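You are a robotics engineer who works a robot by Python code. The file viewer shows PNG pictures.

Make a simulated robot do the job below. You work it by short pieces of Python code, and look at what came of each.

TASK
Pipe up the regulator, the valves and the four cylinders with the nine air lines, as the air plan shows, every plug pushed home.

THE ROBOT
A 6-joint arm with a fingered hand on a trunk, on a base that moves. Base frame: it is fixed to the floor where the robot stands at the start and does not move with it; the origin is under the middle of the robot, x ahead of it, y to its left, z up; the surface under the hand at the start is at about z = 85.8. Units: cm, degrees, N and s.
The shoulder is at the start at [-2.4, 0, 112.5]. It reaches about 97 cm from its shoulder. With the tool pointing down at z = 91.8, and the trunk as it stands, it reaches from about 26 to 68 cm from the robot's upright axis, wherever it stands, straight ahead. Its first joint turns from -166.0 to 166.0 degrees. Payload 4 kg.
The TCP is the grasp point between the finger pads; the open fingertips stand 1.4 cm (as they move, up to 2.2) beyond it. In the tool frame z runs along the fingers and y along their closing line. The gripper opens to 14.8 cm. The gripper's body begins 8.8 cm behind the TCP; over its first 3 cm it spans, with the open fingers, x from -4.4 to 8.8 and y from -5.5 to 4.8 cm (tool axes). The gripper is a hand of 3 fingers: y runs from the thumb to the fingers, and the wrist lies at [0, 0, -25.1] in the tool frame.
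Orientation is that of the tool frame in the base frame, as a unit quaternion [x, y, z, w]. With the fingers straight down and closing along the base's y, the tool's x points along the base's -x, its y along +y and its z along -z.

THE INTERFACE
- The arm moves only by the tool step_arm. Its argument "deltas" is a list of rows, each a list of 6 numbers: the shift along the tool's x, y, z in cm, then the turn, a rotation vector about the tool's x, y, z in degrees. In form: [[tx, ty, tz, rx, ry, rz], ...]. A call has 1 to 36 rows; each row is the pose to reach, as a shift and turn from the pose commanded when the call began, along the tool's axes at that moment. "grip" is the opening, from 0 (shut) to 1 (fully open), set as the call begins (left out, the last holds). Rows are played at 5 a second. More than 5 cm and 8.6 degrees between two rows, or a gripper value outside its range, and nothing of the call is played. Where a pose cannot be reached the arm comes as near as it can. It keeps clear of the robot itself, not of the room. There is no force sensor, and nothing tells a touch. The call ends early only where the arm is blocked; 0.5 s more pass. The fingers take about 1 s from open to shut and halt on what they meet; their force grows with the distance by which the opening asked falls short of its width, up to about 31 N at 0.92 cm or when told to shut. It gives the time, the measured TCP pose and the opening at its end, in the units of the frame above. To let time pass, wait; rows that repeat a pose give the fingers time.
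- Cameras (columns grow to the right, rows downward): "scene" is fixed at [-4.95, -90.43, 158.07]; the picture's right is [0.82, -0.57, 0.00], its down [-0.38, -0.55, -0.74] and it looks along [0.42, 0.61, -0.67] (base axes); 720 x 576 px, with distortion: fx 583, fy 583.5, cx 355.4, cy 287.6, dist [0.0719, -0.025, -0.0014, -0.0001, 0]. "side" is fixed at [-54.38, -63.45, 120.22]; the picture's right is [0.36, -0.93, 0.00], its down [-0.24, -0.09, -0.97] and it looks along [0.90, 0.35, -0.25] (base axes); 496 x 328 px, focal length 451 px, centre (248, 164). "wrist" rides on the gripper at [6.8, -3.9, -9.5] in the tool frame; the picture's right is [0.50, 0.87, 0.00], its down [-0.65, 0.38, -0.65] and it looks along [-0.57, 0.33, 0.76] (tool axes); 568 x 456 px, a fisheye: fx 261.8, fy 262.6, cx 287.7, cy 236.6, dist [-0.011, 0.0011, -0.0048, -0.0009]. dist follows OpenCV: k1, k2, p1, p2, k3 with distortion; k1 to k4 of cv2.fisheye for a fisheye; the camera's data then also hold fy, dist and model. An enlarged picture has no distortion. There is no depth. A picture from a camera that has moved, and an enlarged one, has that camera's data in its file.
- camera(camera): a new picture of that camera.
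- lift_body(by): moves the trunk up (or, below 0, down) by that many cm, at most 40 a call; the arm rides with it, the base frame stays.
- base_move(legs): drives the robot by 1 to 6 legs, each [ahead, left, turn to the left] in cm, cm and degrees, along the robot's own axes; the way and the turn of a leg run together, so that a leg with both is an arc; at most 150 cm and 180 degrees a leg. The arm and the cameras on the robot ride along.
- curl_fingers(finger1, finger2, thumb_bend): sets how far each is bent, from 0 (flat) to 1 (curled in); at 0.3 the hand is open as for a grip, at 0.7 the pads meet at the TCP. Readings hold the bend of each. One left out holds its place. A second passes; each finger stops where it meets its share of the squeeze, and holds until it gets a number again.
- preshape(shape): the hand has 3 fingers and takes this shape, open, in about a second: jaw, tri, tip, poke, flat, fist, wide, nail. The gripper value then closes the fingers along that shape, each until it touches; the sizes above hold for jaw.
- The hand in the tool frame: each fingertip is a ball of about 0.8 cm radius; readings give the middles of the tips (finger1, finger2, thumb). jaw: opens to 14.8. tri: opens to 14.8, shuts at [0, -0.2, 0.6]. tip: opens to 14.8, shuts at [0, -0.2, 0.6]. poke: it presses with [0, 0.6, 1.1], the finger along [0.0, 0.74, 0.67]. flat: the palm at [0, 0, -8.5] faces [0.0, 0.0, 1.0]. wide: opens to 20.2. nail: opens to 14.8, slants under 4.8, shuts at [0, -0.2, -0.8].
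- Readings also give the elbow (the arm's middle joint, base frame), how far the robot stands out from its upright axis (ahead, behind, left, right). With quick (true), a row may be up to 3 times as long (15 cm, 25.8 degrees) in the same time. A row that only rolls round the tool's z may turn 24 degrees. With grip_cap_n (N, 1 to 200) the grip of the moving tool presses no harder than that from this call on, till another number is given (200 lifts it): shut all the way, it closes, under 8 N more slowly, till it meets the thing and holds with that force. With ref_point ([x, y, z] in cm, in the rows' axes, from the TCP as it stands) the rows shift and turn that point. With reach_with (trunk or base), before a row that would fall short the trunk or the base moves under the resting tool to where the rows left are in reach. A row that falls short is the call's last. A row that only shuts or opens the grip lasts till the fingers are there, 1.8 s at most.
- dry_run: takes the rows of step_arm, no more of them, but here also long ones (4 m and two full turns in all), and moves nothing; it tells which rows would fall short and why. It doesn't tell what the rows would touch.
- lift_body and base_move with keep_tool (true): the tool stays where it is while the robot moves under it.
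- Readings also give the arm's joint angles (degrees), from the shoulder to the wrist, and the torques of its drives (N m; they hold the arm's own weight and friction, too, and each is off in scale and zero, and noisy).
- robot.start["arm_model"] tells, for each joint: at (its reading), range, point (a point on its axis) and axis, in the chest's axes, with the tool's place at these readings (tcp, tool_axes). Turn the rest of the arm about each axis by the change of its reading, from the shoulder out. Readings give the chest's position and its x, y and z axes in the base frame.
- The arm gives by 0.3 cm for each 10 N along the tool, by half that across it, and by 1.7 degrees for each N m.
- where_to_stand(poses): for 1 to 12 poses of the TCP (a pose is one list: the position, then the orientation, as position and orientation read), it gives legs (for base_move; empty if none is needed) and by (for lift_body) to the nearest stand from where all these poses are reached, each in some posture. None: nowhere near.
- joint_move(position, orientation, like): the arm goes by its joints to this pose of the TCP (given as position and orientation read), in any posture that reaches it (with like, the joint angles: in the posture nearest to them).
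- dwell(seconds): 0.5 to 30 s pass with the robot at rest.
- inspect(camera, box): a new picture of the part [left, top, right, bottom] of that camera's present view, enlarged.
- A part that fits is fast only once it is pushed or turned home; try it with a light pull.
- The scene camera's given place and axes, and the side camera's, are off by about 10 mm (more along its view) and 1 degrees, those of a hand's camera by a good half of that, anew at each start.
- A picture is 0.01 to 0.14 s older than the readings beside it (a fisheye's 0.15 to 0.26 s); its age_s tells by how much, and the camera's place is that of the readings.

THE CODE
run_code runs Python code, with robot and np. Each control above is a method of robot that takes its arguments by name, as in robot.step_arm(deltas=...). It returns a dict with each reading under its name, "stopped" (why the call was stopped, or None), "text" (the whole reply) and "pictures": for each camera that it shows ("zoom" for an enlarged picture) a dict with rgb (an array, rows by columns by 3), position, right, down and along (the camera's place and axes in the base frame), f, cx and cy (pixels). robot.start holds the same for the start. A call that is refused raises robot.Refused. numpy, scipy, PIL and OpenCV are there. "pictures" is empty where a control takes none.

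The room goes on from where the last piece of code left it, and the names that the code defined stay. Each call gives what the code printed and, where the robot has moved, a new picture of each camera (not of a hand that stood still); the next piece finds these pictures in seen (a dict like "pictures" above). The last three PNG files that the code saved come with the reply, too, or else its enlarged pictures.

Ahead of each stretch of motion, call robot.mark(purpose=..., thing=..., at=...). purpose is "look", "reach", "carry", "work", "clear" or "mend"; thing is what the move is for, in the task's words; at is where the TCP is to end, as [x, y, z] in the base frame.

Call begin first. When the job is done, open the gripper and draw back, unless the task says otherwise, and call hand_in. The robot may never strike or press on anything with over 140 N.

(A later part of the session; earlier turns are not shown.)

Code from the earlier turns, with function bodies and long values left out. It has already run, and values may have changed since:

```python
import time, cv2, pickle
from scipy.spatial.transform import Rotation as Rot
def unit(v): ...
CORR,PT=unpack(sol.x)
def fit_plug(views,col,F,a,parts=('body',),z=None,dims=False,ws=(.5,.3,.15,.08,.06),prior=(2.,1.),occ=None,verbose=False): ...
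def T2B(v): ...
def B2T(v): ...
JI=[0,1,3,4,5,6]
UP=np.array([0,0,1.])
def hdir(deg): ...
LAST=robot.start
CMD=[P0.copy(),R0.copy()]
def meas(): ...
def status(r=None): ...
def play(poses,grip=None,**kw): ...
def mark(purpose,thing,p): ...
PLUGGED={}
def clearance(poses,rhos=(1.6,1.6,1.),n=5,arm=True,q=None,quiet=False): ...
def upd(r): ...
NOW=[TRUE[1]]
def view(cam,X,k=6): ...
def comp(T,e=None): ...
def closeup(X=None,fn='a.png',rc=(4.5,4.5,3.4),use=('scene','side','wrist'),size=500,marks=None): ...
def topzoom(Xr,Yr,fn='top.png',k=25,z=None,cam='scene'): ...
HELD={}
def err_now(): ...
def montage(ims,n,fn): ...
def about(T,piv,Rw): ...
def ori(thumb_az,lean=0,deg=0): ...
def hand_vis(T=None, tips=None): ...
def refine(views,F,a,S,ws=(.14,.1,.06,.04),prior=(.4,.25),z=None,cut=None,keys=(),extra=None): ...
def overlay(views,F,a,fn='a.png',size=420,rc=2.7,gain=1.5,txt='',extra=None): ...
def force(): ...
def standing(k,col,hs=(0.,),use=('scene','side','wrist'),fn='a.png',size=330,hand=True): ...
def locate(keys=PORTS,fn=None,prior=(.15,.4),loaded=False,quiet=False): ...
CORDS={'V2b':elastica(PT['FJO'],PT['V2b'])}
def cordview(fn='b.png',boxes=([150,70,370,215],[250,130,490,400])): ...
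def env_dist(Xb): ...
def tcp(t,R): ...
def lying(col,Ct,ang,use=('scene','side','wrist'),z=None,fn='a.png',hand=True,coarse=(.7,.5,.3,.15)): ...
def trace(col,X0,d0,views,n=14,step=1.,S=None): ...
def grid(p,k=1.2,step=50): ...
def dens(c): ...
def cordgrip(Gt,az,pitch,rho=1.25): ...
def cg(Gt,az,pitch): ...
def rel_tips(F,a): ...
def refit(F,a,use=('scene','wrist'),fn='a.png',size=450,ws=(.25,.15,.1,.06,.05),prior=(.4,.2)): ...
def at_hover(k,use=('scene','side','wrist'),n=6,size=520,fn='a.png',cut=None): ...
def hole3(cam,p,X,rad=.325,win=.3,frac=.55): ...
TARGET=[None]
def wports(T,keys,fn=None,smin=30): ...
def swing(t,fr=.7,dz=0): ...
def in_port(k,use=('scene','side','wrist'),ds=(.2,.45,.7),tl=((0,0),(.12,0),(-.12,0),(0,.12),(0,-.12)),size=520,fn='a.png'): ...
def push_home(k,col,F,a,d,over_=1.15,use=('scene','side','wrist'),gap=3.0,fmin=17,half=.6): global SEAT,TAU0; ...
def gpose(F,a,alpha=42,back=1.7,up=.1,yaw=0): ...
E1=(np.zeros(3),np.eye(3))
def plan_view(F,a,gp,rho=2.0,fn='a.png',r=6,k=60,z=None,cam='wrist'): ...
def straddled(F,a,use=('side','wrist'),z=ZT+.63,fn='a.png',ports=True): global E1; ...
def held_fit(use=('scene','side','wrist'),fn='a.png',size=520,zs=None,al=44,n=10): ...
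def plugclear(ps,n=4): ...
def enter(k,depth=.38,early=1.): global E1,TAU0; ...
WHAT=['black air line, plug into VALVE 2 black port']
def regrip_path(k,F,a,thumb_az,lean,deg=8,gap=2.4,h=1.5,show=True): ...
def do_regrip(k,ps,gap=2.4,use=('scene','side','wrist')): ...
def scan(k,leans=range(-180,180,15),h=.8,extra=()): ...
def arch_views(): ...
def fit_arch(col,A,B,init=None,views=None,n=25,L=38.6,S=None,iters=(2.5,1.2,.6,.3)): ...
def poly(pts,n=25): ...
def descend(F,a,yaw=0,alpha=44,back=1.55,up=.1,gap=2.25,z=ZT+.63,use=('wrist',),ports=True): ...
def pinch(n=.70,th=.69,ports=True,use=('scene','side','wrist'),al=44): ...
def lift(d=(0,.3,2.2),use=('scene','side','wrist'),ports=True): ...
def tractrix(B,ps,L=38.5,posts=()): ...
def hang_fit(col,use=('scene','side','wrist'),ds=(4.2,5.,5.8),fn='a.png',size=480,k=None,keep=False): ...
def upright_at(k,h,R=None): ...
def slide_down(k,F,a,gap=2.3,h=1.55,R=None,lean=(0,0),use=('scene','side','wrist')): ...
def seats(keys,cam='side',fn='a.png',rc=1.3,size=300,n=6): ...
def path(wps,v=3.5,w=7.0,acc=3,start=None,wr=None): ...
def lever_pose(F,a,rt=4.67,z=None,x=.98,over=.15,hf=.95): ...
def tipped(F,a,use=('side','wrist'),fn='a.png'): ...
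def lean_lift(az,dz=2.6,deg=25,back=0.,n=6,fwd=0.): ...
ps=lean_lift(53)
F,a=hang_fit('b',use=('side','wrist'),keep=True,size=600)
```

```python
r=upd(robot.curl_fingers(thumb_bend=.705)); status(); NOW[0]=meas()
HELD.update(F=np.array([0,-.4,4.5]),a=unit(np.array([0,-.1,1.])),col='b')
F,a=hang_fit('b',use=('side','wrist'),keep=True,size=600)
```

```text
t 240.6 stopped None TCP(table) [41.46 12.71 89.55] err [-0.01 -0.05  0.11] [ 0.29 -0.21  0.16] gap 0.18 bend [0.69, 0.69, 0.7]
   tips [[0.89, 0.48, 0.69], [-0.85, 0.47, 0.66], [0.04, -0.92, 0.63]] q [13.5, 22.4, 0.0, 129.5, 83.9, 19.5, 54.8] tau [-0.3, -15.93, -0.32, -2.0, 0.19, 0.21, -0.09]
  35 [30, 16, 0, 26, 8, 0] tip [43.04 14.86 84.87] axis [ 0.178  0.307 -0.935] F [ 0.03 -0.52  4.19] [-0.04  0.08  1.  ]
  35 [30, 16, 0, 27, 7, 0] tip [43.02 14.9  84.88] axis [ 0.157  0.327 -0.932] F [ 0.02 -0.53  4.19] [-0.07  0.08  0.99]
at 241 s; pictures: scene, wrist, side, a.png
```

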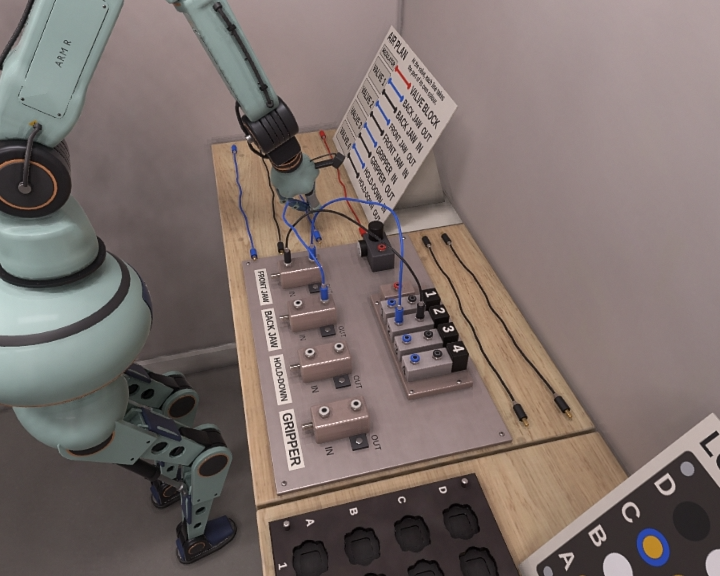

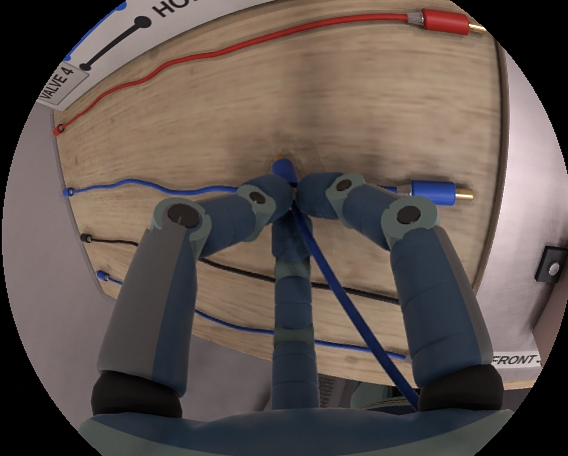

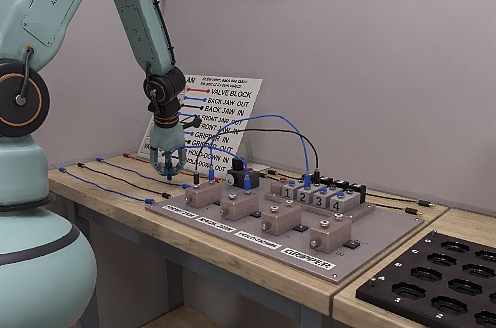

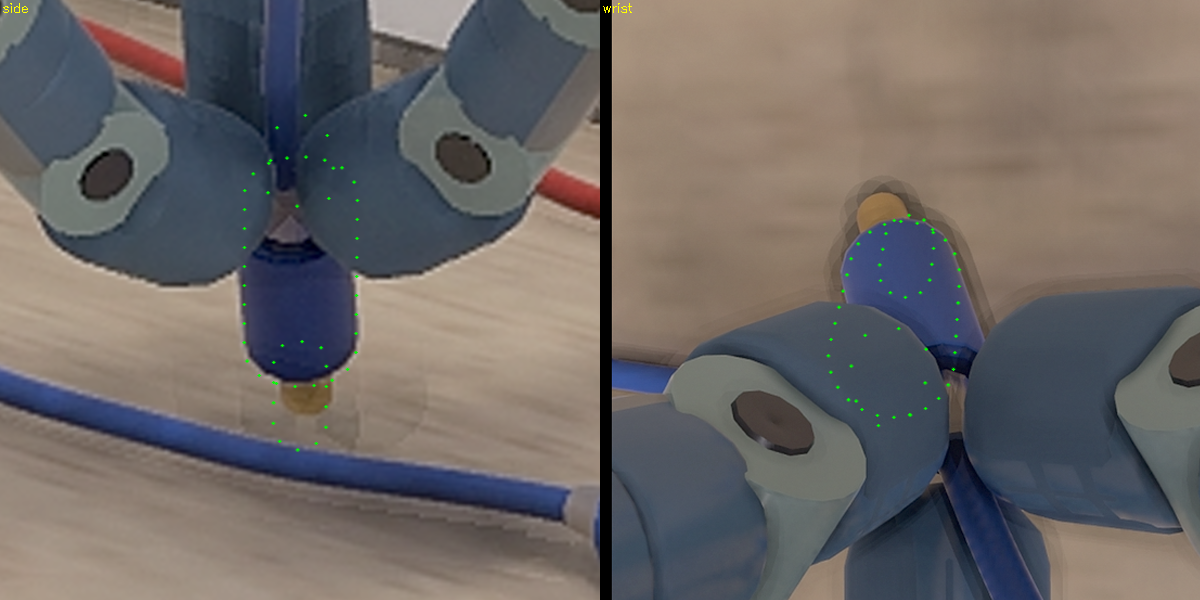

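```python
HELD.update(F=np.array([0,-.1,4.5]),a=np.array([0,0,1.]),col='b')
print(B2T(CORDS['V2b'])[::2].round(1)); print(B2T(CORDS['V2k'])[::2].round(1))
def TT(p,R): return (T2B(np.array(p,float)),R)
k='V1b'; Rh=ori(4); H=comp(upright_at(k,1.0,Rh),E1)
wps=[TT((40.5,9.5,97),ori(53,233,16)),TT((42,3,107),ori(50,233,4)),TT((50,-3.5,109),ori(40)),TT((55.5,-11,105),ori(20)),TT((54.5,-17.5,100),ori(8)),H]
ps=path(wps,v=4,w=7); b,q=clearance(ps,(.9,.9,.9),n=7); plugclear(ps,6)
for az in(-5,0,5,10,15,20,30):
    T_=upright_at(k,.5,ori(az)); b,q_=clearance([T_],(.9,.9,.9),quiet=True,q=q); print(az,q_[JI].round(0),sorted([(v[0],kk,v[1]) for kk,v in b.items()])[:4])
```

```text
[[ 38.8  -6.4  94. ]
 [ 39.2  -6.1  97.2]
 [ 40.1  -6.1 100.3]
 [ 42.   -7.1 102.7]
 [ 44.3  -8.7 104.2]
 [ 46.5 -10.9 104.9]
 [ 48.6 -13.2 105.5]
 [ 50.1 -16.1 105.7]
 [ 50.5 -19.  104.5]
 [ 50.4 -21.7 102.7]
 [ 50.  -23.7 100.2]
 [ 49.6 -25.   97.3]
 [ 49.5 -25.5  94.1]]
[[ 34.2  -6.4  94. ]
 [ 35.1  -6.2  97.1]
 [ 37.2  -6.   99.6]
 [ 39.9  -6.6 101.1]
 [ 42.4  -8.4 101.7]
 [ 44.1 -11.1 102.1]
 [ 45.2 -14.1 102.4]
 [ 46.4 -17.1 102.4]
 [ 47.9 -20.  102.3]
 [ 49.5 -22.7 101.8]
 [ 51.1 -24.8 100. ]
 [ 52.5 -25.5  97.3]
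 [ 53.1 -25.5  94.1]]
18 rows; clear: [(-0.85, 'cordV2k', 'f1_9', 17), (-0.71, 'cordV2b', 'f0_6', 15), (2.98, 'plugV2b', 'f0_1', 17), (3.38, 'table', 'f0_0', 0), (4.48, 'plugV2k', 'f2_0', 17), (5.27, 'portV1b', 'f1_0', 17), (5.56, 'portV1k', 'f2_0', 16)]
   ik err 0.00 qmin [13.  6.  0. 77.  4. 19. 60.] qmax [ 44.  34.   0. 130.  79.  67. 152.] max step 21.0 end [ 44.  31.   0.  90.   7.  54. 149.]
   plug: [(-0.15, 'table'), (1.07, 'portV1b'), (1.89, 'portV1k'), (1.92, 'valves'), (2.93, 'sol'), (3.09, 'cordV2b')]
-5 [ 44.  32.  90.   7.  53. 158.] [(-0.13, 'cordV2k', 'f1_10'), (0.83, 'cordV2b', 'palm'), (2.86, 'plugV2b', 'f0_1'), (4.24, 'plugV2k', 'f2_1')]
0 [ 44.  32.  90.   7.  53. 153.] [(-0.41, 'cordV2k', 'f1_10'), (0.72, 'cordV2b', 'palm'), (2.79, 'plugV2b', 'f0_1'), (4.32, 'plugV2k', 'f2_1')]
5 [ 44.  32.  90.   7.  53. 148.] [(-0.63, 'cordV2k', 'f1_10'), (0.62, 'cordV2b', 'f0_5'), (2.71, 'plugV2b', 'f0_2'), (4.38, 'plugV2k', 'f2_0')]
10 [ 44.  32.  90.   7.  53. 143.] [(-0.72, 'cordV2k', 'f1_10'), (0.36, 'cordV2b', 'f0_5'), (2.63, 'plugV2b', 'f0_2'), (4.44, 'plugV2k', 'f2_0')]
15 [ 44.  32.  90.   7.  53. 138.] [(-0.6, 'cordV2k', 'f1_10'), (0.1, 'cordV2b', 'f0_5'), (2.57, 'plugV2b', 'f0_2'), (4.33, 'plugV2k', 'f0_1')]
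20 [ 44.  32.  90.   7.  53. 133.] [(-0.36, 'cordV2k', 'f1_10'), (-0.17, 'cordV2b', 'f0_5'), (2.53, 'plugV2b', 'f0_2'), (4.23, 'plugV2k', 'f0_1')]
30 [ 44.  32.  90.   7.  53. 123.] [(-0.7, 'cordV2b', 'f0_5'), (0.23, 'cordV2k', 'f1_10'), (2.48, 'plugV2b', 'f0_2'), (3.98, 'plugV2k', 'f0_2')]
at 241 s; pictures: none, as the robot has not moved
```

```python
k='V1b'; H=comp(upright_at(k,1.0,ori(6)),E1)
wps=[TT((40.8,10,97),ori(53,233,17)),TT((42,3,106.5),ori(50,233,4)),TT((50,-3.5,108),ori(40)),TT((55,-11,104.5),ori(20)),TT((53.8,-17.5,99.8),ori(9)),H]
ps=path(wps,v=3.8,w=6.5,acc=4); print(len(ps))
WHAT[0]='second plug of the blue line, into the blue port of valve 1'; mark('carry',WHAT[0],H[0])
r=play(ps+[H]*3,grip=0,grip_cap_n=7.5); status(); TARGET[0]=k; locate()
F,a=hang_fit('b',k=k,keep=True)
```

```text
19
t 245.1 stopped None TCP(table) [ 49.32 -21.42  97.6 ] err [-0.08  0.08 -0.12] [ 0.14 -0.05  0.16] gap 0.0 bend [0.69, 0.69, 0.7]
   tips [[0.69, 0.35, 0.78], [-0.7, 0.38, 0.72], [0.09, -0.7, 0.65]] q [44.1, 31.4, 0.0, 89.7, 6.9, 53.5, 147.1] tau [1.19, -19.81, -0.34, -5.06, -0.02, -0.04, 0.0]
   target hole 0.70 [293.8 303.1] [293.7 302.9]
located by 7 ports: true-cmd [-0.03  0.22 -0.09] [ 0.   -0.13  0.17] res 1.0
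  44 [23, 7, 0, 56, 23, 0, 4, 5, 0] tip [-0.31 -0.46  1.17] axis [-0.157 -0.162 -0.974] F [0.34 0.05 4.25] [0.14 0.18 0.97]
  36 [20, 6, 0, 57, 11, 0, 3, 5, 0] tip [0.1  0.18 1.08] axis [ 0.005  0.095 -0.995] F [ 0.03 -0.2   4.32] [-0.09 -0.01  1.  ]
at 245 s; pictures: scene, wrist, side, a.png
```

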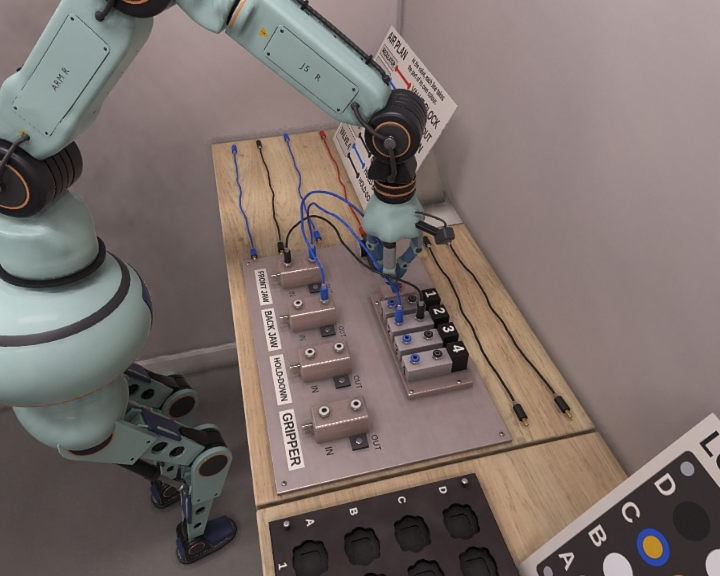

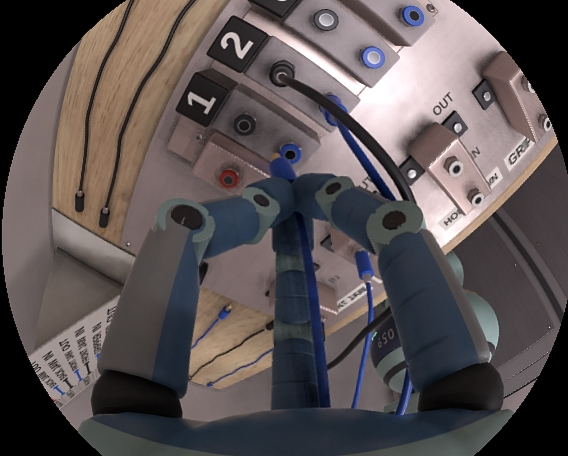

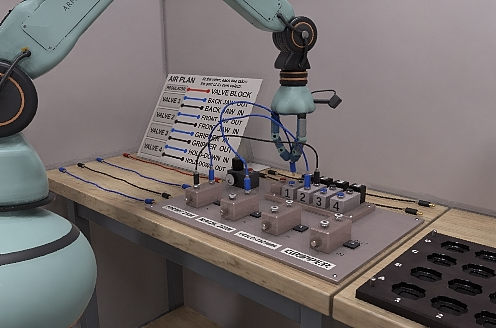

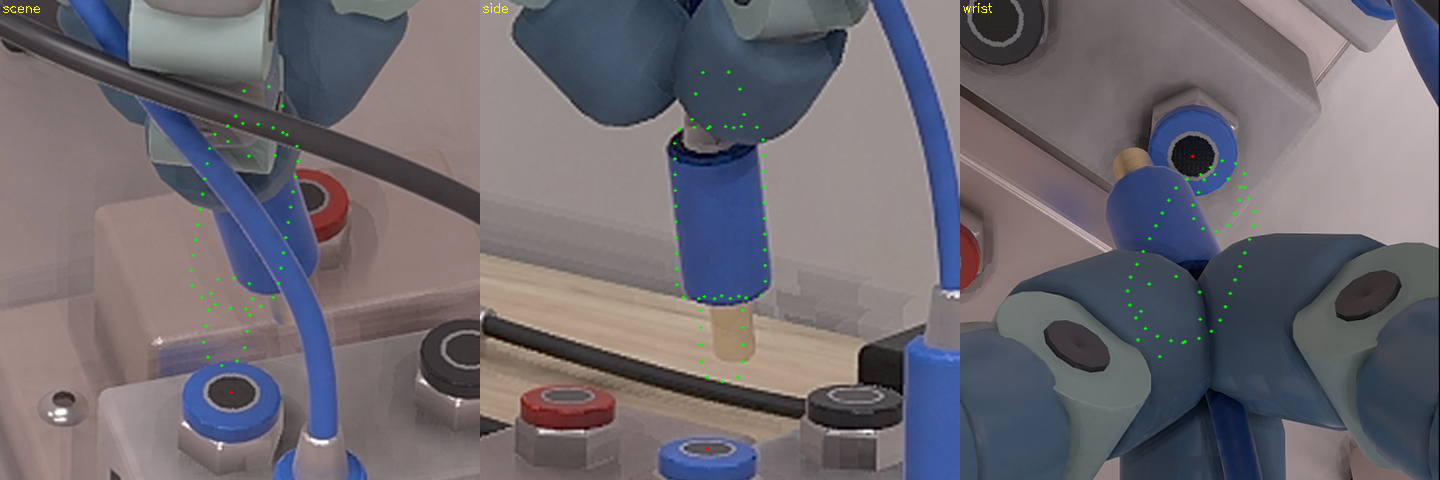

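```python
def hang_fit(col,use=('scene','side','wrist'),ds=(3.6,4.2),tl=((0,0),(0,-.15),(0,-.3),(0,-.45)),fn='a.png',size=480,k=None,keep=False,top=2):
    T=NOW[0]; c=T[0]+T[1]@(np.array([0,-.4,3.3]) if not keep else HELD['F']-HELD['a']*1.2); views=[(cam,view(cam,c,6 if cam!='wrist' else 5)) for cam in use]; S=hand_vis(); rs=[]
    inits=[(HELD['F'],HELD['a'])] if keep else [(np.array([0,0,.6])+unit(np.array([tx,ty,1.]))*d,unit(np.array([tx,ty,1.]))) for d in ds for tx,ty in tl]
    for F0,a0 in inits:
        for pre in((0,1) if keep else (0,)):
            F1,a1=T[0]+T[1]@F0,T[1]@a0
            if pre: F1,a1,inf=fit_plug([v for v in views if v[0]!='wrist'],col,F1,a1,ws=(.3,.15))
            F1,a1,inf=refine(views,F1,a1,S,ws=(.18,.12,.07,.05) if keep else (.35,.25,.18,.12,.07,.05)); rs.append((inf['score'],F1,a1,inf['n']))
    rs.sort(key=lambda t:-t[0])
    for s_,F1,a1,nn in rs[:top]: print('  %.0f'%s_,nn,'tip',B2T(F1+a1*1.19-(PT[k] if k else 0)).round(2),'axis',B2T(a1).round(3),'F',((F1-T[0])@T[1]).round(2),(a1@T[1]).round(2))
    sc,F,a,_=rs[0]; HELD.update(F=(F-T[0])@T[1],a=a@T[1],Fw=F,aw=a,score=sc); overlay(views,F,a,fn,size,rc=3.4,gain=1.4,extra=PT[k][None] if k else None); return F,a
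F,a=hang_fit('b',k=k,top=4)
```

```text
148 [34, 16, 0, 57, 26, 0, 29, 16, 0] tip [0.98 0.25 1.07] axis [ 0.257  0.049 -0.965] F [-0.04 -0.78  4.37] [-0.02 -0.26  0.97]
  148 [34, 16, 0, 57, 26, 0, 29, 16, 0] tip [0.98 0.25 1.07] axis [ 0.257  0.049 -0.965] F [-0.04 -0.78  4.37] [-0.02 -0.26  0.97]
  141 [34, 14, 0, 57, 26, 0, 29, 17, 0] tip [0.98 0.23 1.07] axis [ 0.26   0.039 -0.965] F [-0.03 -0.78  4.36] [-0.01 -0.26  0.97]
  140 [34, 15, 0, 57, 26, 0, 29, 17, 0] tip [0.98 0.23 1.07] axis [ 0.259  0.038 -0.965] F [-0.03 -0.78  4.36] [-0.01 -0.26  0.97]
at 245 s; pictures: a.png
```

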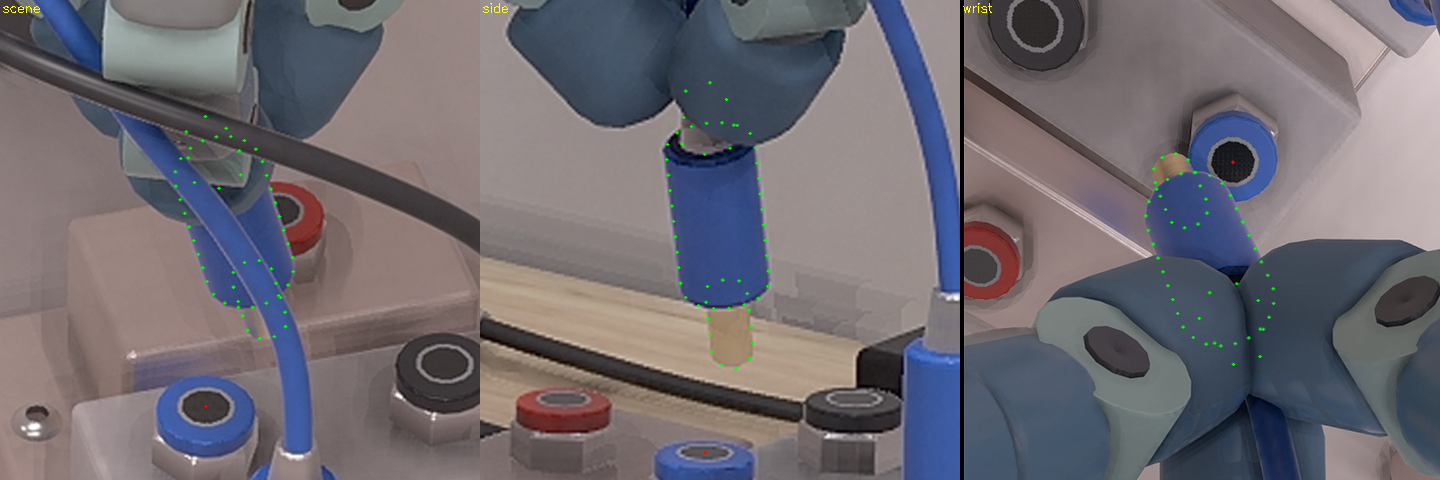

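```python
def to_upright(k,col,h=.6,gain=1.,use=('scene','side','wrist')):
    global E1
    E1=err_now(); Fw,aw=HELD['Fw'],HELD['aw']; tip=Fw+aw*1.19; rv=np.cross(aw,-UP); rv=unit(rv)*np.arccos(-aw[2])*gain
    p,R=about((CMD[0],CMD[1]),tip,Rot.from_rotvec(rv).as_matrix()); g=(p+PT[k]+[0,0,h]-tip,R); ps=path([g],v=1.5,w=6,acc=2); clearance(ps,(.9,.9,.9),n=4)
    mark('carry',WHAT[0],g[0]); play(ps+[g]*3); TARGET[0]=k; locate(); return hang_fit(col,use=use,k=k,keep=True)
F,a=to_upright(k,'b')
```

```text
5 rows; clear: [(-0.89, 'cordV2k', 'f1_9', 0), (-0.35, 'cordV2b', 'f1_12', 4), (2.81, 'plugV2b', 'f0_1', 4), (4.04, 'plugV2k', 'f2_1', 4)]
   ik err 0.00 qmin [ 40.  32.   0.  73.  -3.  55. 148.] qmax [ 44.  41.   0.  88.   6.  73. 156.] max step 7.0 end [ 40.  41.   0.  73.  -3.  73. 156.]
   target hole 0.70 [288.9 304.2] [286.2 301.2]
located by 7 ports: true-cmd [-0.1   0.06  0.01] [-0.15 -0.42  0.17] res 0.6
  182 [42, 21, 0, 62, 30, 4, 29, 17, 0] tip [ 0.   -0.15  0.69] axis [ 0.018  0.004 -1.   ] F [-0.05 -0.79  4.38] [-0.03 -0.27  0.96]
  179 [41, 21, 0, 62, 30, 4, 29, 16, 0] tip [-0.   -0.15  0.69] axis [ 0.013  0.001 -1.   ] F [-0.05 -0.79  4.38] [-0.03 -0.26  0.96]
at 247 s; pictures: scene, wrist, side, a.png
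```

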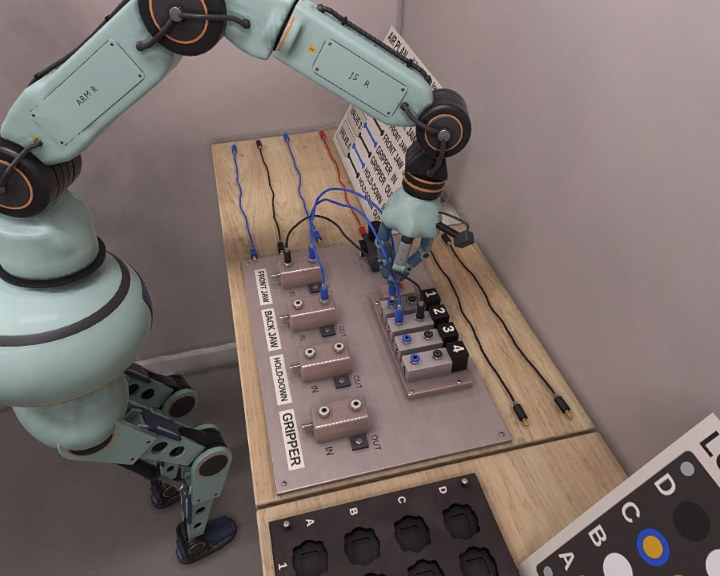

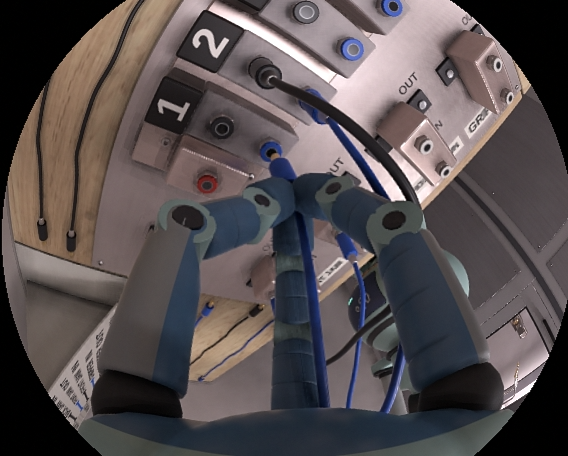

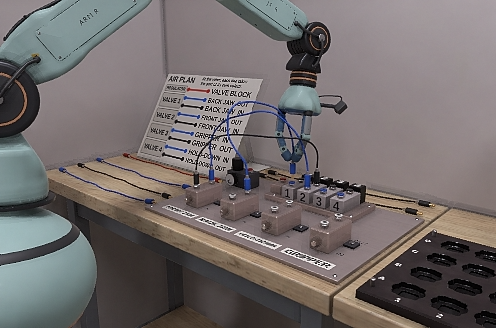

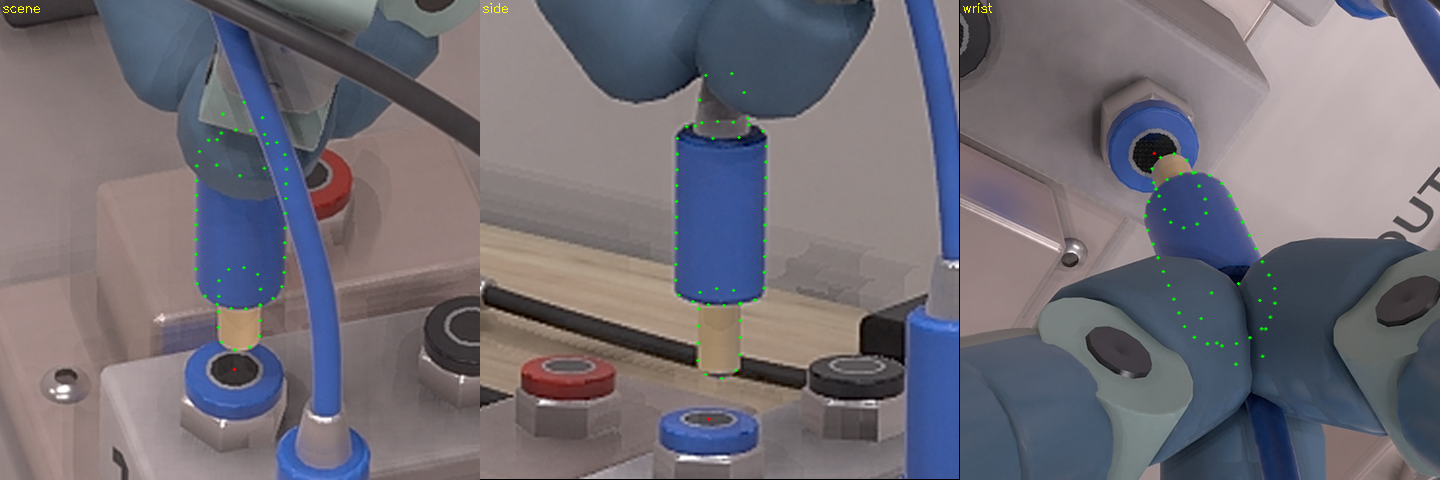

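```python
enter(k,depth=.55); F,a=in_port(k,ds=(.3,.55),tl=((0,0),(.1,0),(-.1,0)))
```

```text
tips [[0.69, 0.35, 0.78], [-0.6, 0.49, 0.78], [0.09, -0.7, 0.65]] force [ 0.2 -0.1  2.3]
  123 [42, 2, 0, 61, 12, 3, 28, 0, 0] tip-port [ 0.01  0.02 -0.38] axis [ 0.004  0.003 -1.   ]
  123 [42, 2, 0, 61, 12, 3, 28, 0, 0] tip-port [ 0.01  0.02 -0.39] axis [ 0.003  0.002 -1.   ]
  111 [40, 4, 0, 61, 13, 3, 28, 0, 0] tip-port [-0.04  0.02 -0.38] axis [-0.029 -0.005 -1.   ]
at 249 s; pictures: scene, wrist, side, a.png
```

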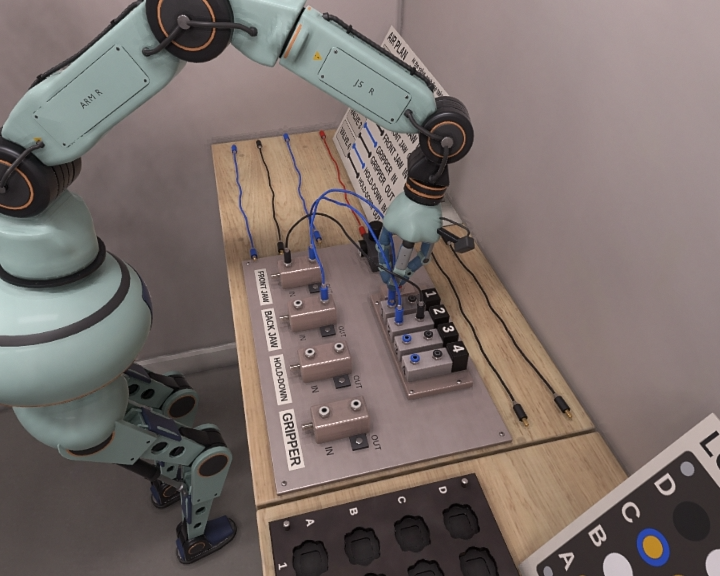

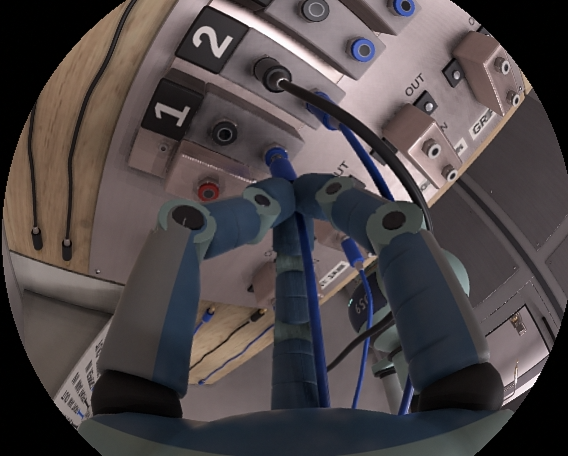

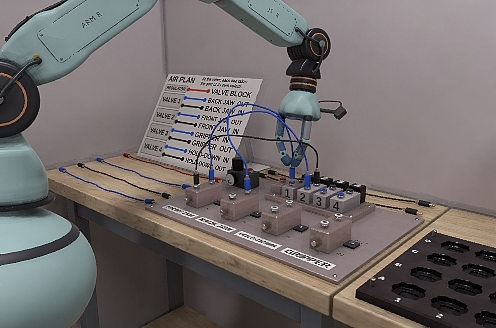

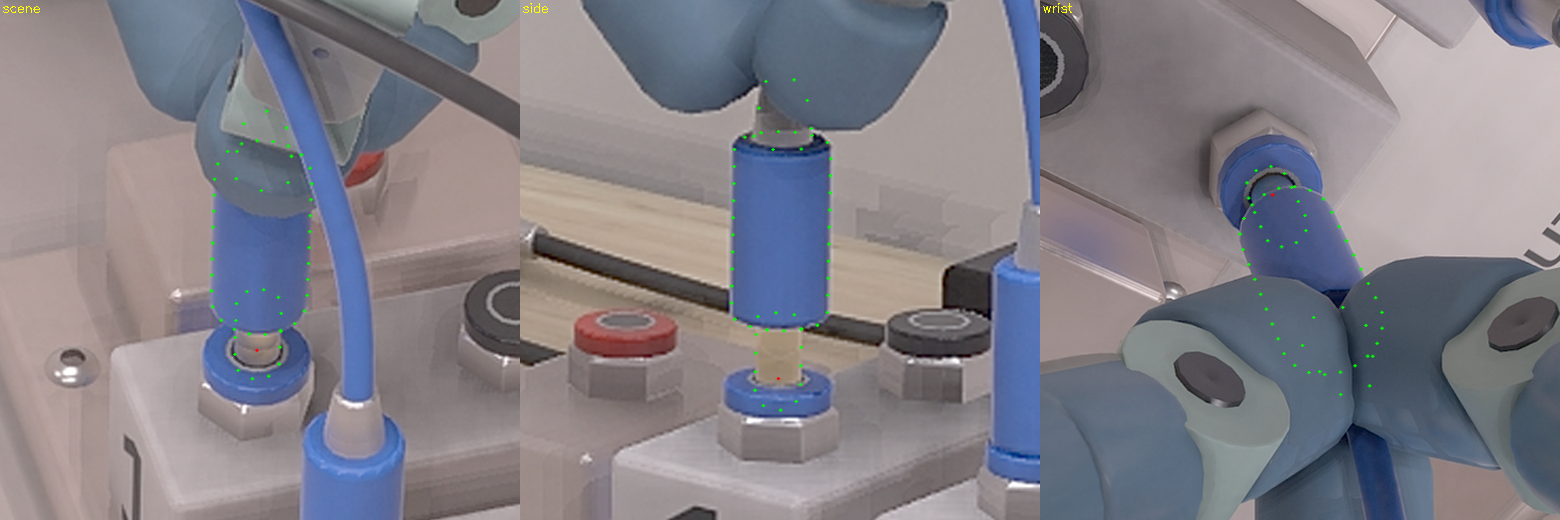

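```python
hf=F[2]-PT[k][2]; p0,R=CMD[0].copy(),CMD[1].copy(); P_ENT=(p0.copy(),R.copy()); tot=hf+.85; n=5
ps=[(p0-[0,0,tot*(i+1)/n],R) for i in range(n)]; mark('work',WHAT[0],ps[-1][0])
r=play(ps+ps[-1:]*2,grip=0,grip_cap_n=200); status(); print(force()); locate(loaded=True,quiet=True); F,a=standing(k,'b',(0.,.3,.6),size=500)
```

```text
t 250.1 stopped None TCP(table) [ 50.12 -21.41  95.07] err [ 0.12 -0.12  0.62] [-0.16 -0.38  0.13] gap 0.0 bend [0.69, 0.69, 0.7]
   tips [[0.63, 0.36, 0.78], [-0.6, 0.49, 0.78], [0.05, -0.6, 0.51]] q [39.8, 43.2, 0.0, 72.9, -3.4, 71.7, 156.4] tau [-0.13, -13.24, -0.36, -1.07, 0.6, -0.92, 0.02]
[-0.5 -0.8 16.1]
V1b face - port [ 0.    0.   -0.13] axis [ 0.009  0.005 -1.   ] [35, 0, 0, 57, 0, 0, 27, 0, 0] score 90
at 250 s; pictures: scene, wrist, side, a.png
```

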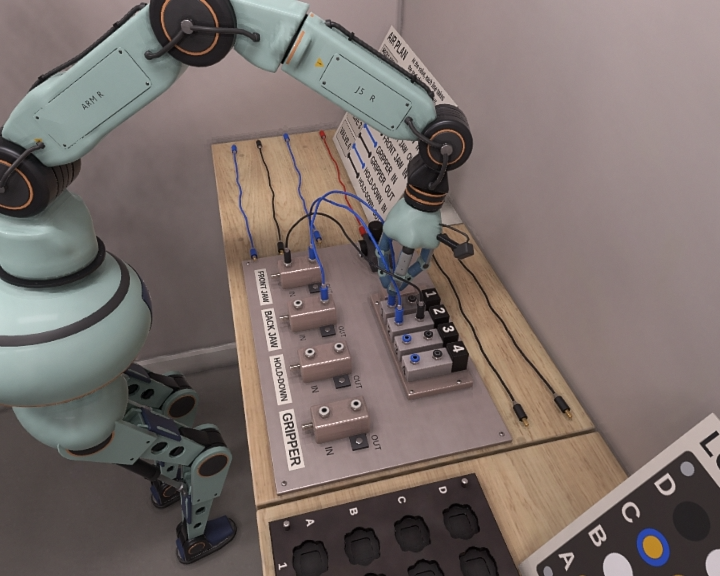

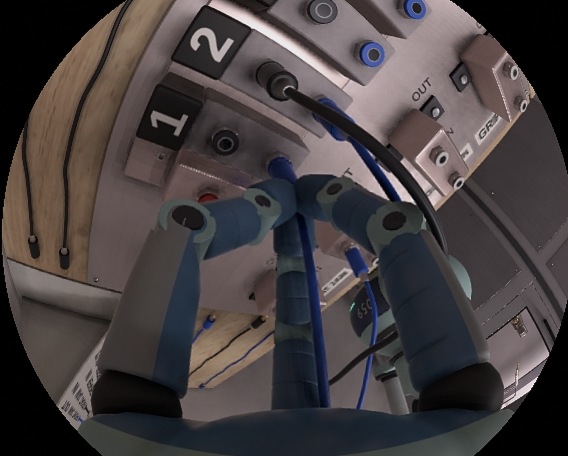

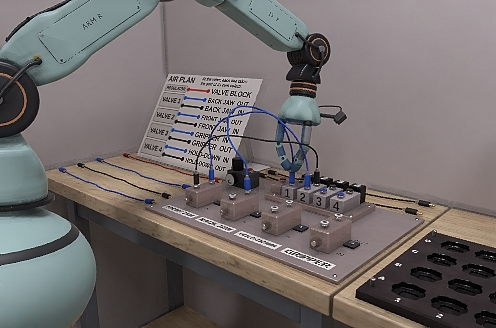

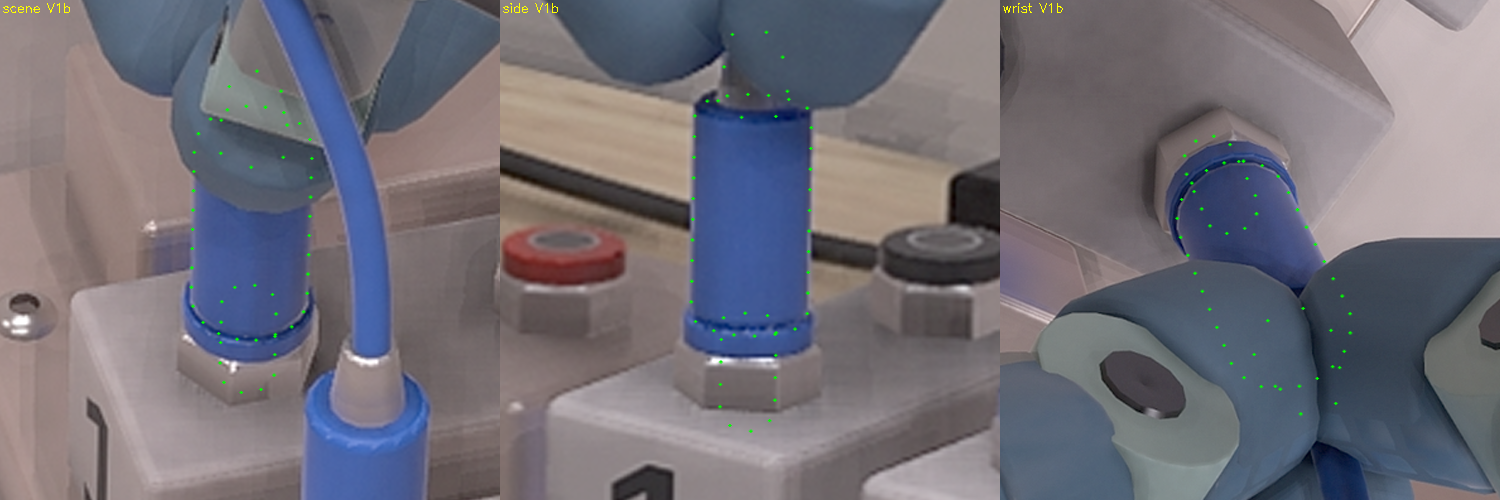

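```python
PLUGGED['V1b']='b'
Fk,ak=lying('k',(34.2,3.9),-90,use=('scene','side'),hand=False,fn='b.png')
topzoom((23,56),(-6,24),fn='c.png',k=36)
print({k_:B2T(PT[k_]).round(2).tolist() for k_ in PT if k_.startswith('S')})
```

```text
front [34.28  3.23 85.72] dir -84.0 [52, 9, 3, 54, 1, 4] score 60
{'S1': [27.1, 0.81, 86.0], 'S2': [58.63, 0.85, 86.0], 'S3': [27.17, -46.61, 86.0], 'S4': [58.63, -46.6, 86.0]}
at 250 s; pictures: b.png, c.png
```

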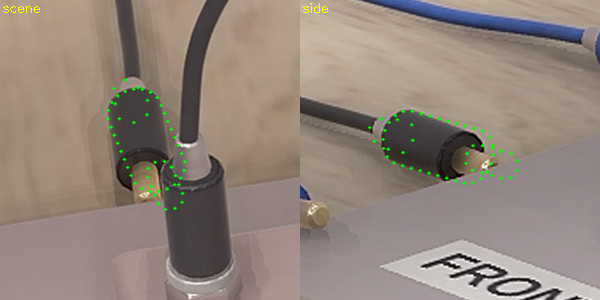

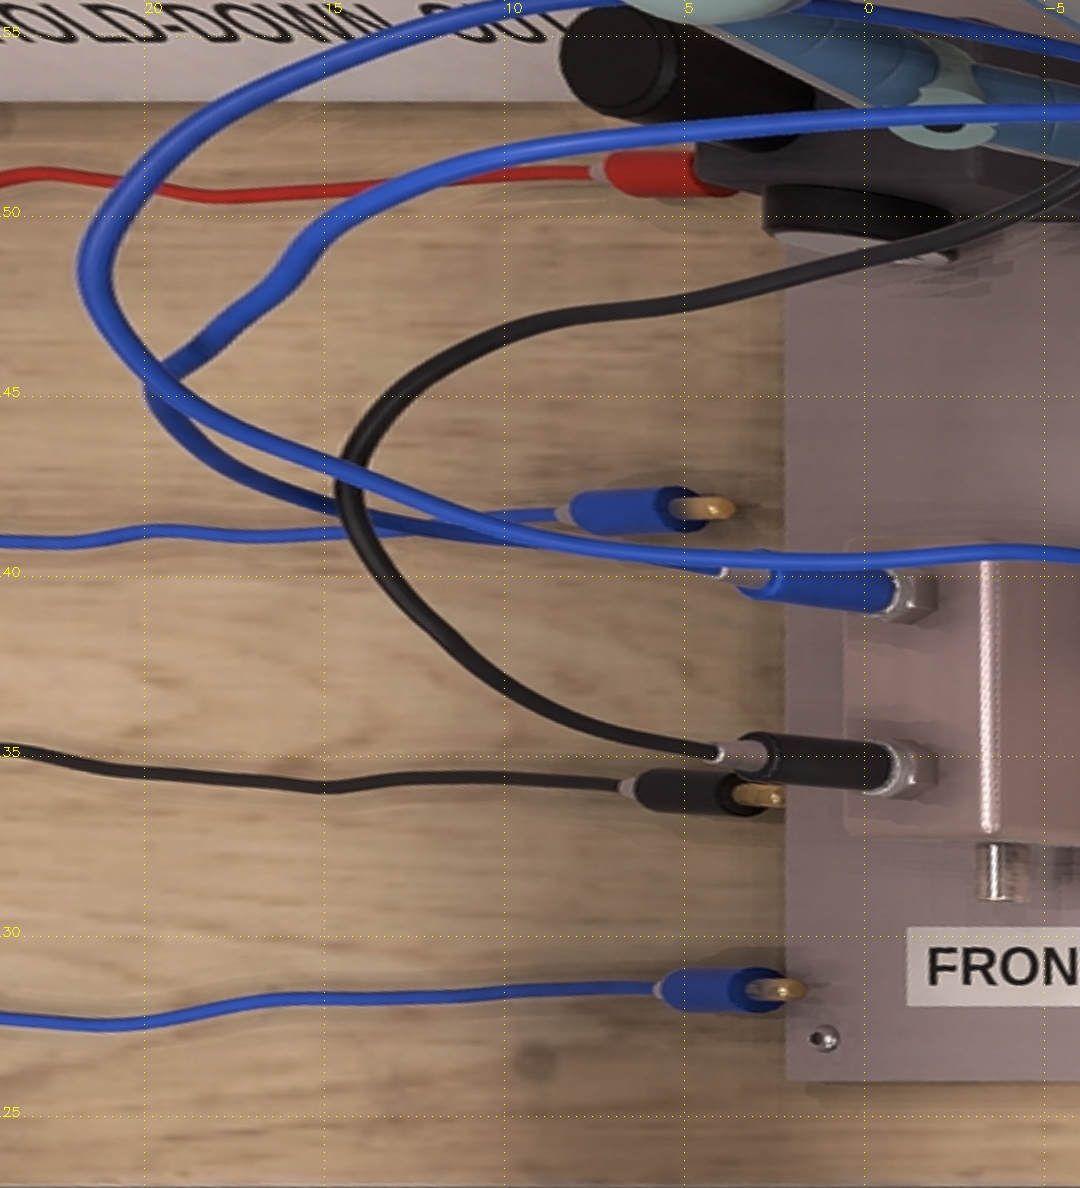

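```python
def let_go(k,col,extra=.15,up=.65,use=('scene','side','wrist'),f=.63,th=.49):
    p,R=CMD[0].copy(),CMD[1].copy(); play(([(p-[0,0,extra],R)]*2 if extra else [])+[(p+[0,0,up*.5],R),(p+[0,0,up],R)])
    mark('clear',WHAT[0],CMD[0]); upd(robot.curl_fingers(finger1=f,finger2=f,thumb_bend=th)); PLUGGED[k]=col; print(LAST['fingertips']); TARGET[0]=None; locate(quiet=True); return standing(k,col,(0.,.2),use,size=450)
F,a=let_go('V1b','b'); cordview()
```

```text
[[1.78, 0.99, 0.65], [-1.81, 1.1, 0.52], [0.02, -4.71, 0.61]]
V1b face - port [-0.02 -0.02 -0.09] axis [-0.009 -0.017 -1.   ] [22, 0, 0, 62, 0, 7, 62, 0, 4] score 107
at 252 s; pictures: scene, wrist, side, a.png, b.png
```

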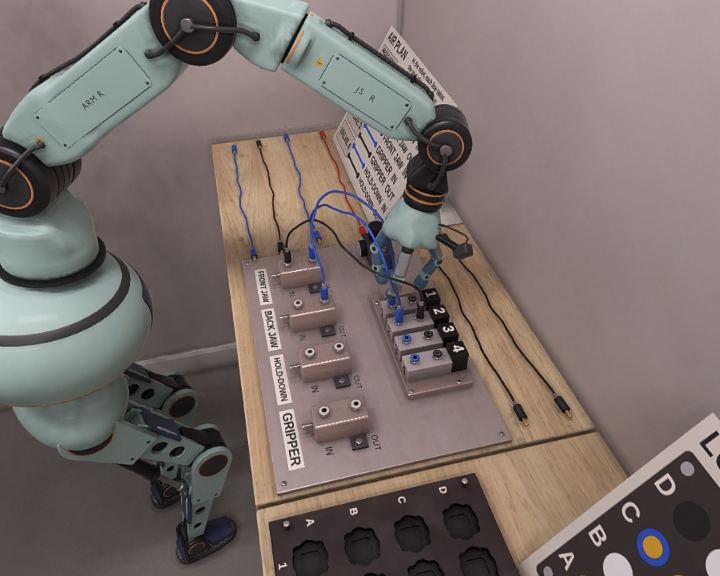

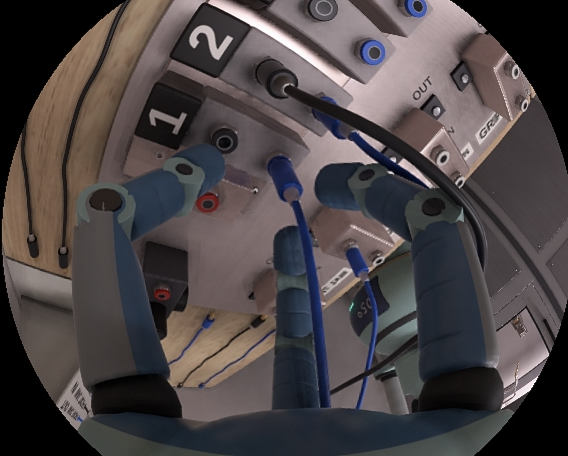

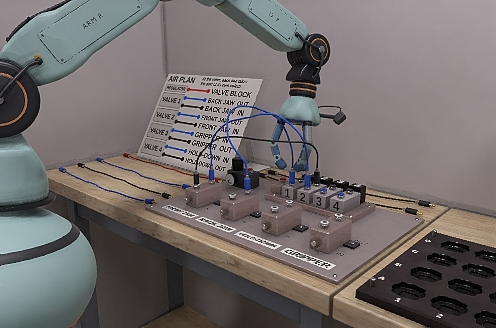

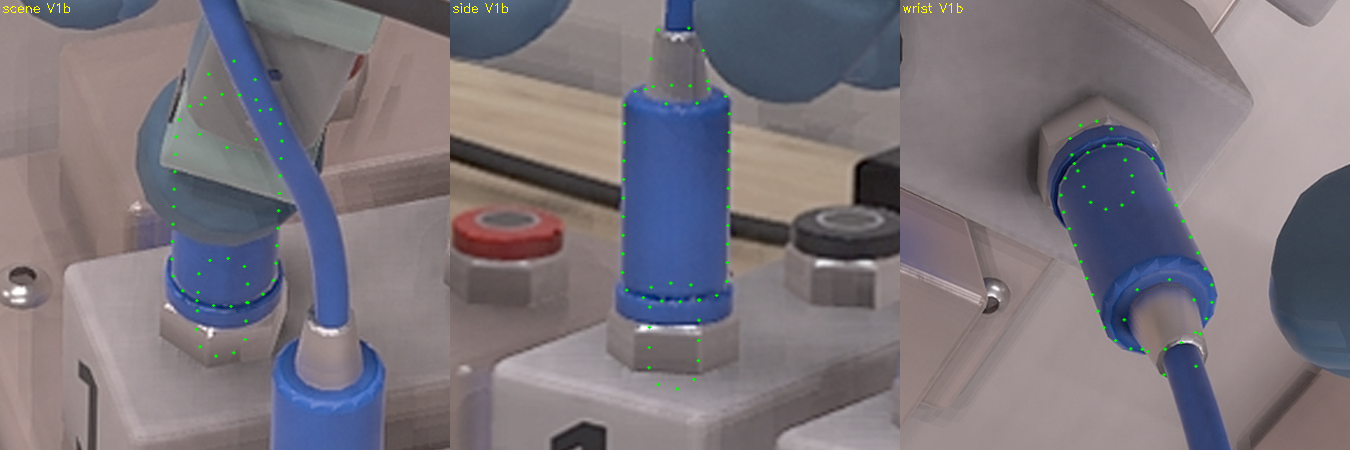

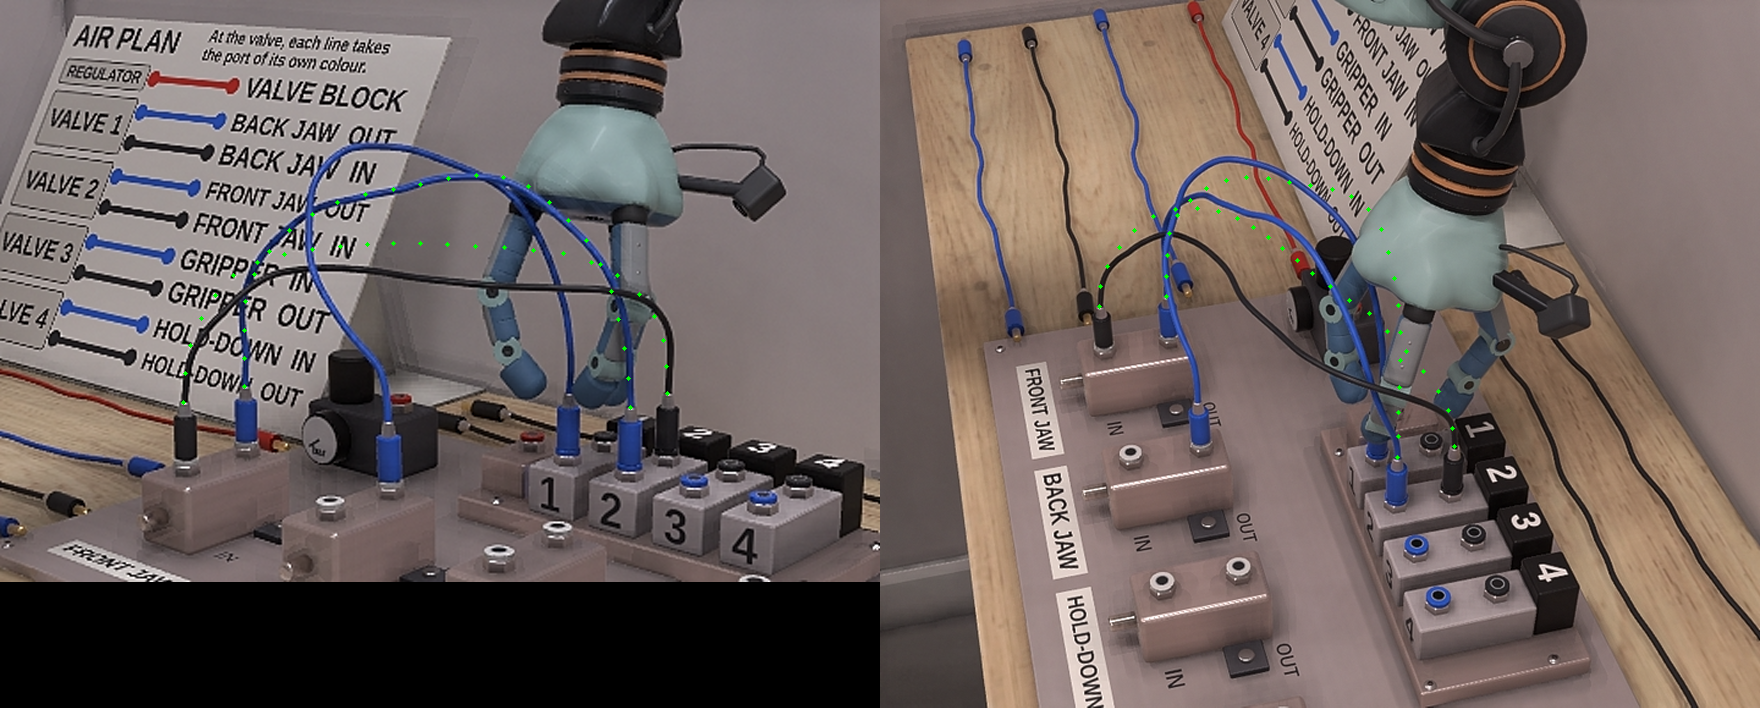

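```python
X=NOW[0][0]-NOW[0][1][:,2]*6; ims=[]
for cam in('scene','side'):
    p=view(cam,X,5); ims.append(cv2.resize(p['rgb'],(880,int(880*p['rgb'].shape[0]/p['rgb'].shape[1])),interpolation=cv2.INTER_CUBIC))
montage(ims,2,'a.png')
CORDS['V1b']=fit_arch('b','BJO','V1b',init=poly([(38.83,-17.6,94.05),(38.9,-16,98),(39.5,-13,102),(42,-11.5,106),(45,-13,107),(48,-17,104),(49.3,-20.5,99),(49.5,-21.4,94.15)]))
print(B2T(CORDS['V1b'])[::2].round(1)); cordview()
```

```text
[[ 38.8 -17.6  94. ]
 [ 38.7 -16.5  97.1]
 [ 38.1 -14.5  99.6]
 [ 38.1 -12.6 102.2]
 [ 39.2 -11.4 104.9]
 [ 41.2 -11.2 107.3]
 [ 44.  -12.6 107.8]
 [ 46.4 -14.6 107. ]
 [ 48.2 -16.9 105.7]
 [ 49.2 -18.9 103.3]
 [ 49.6 -20.2 100.5]
 [ 49.6 -21.1  97.4]
 [ 49.5 -21.4  94.1]]
at 252 s; pictures: a.png, b.png
```

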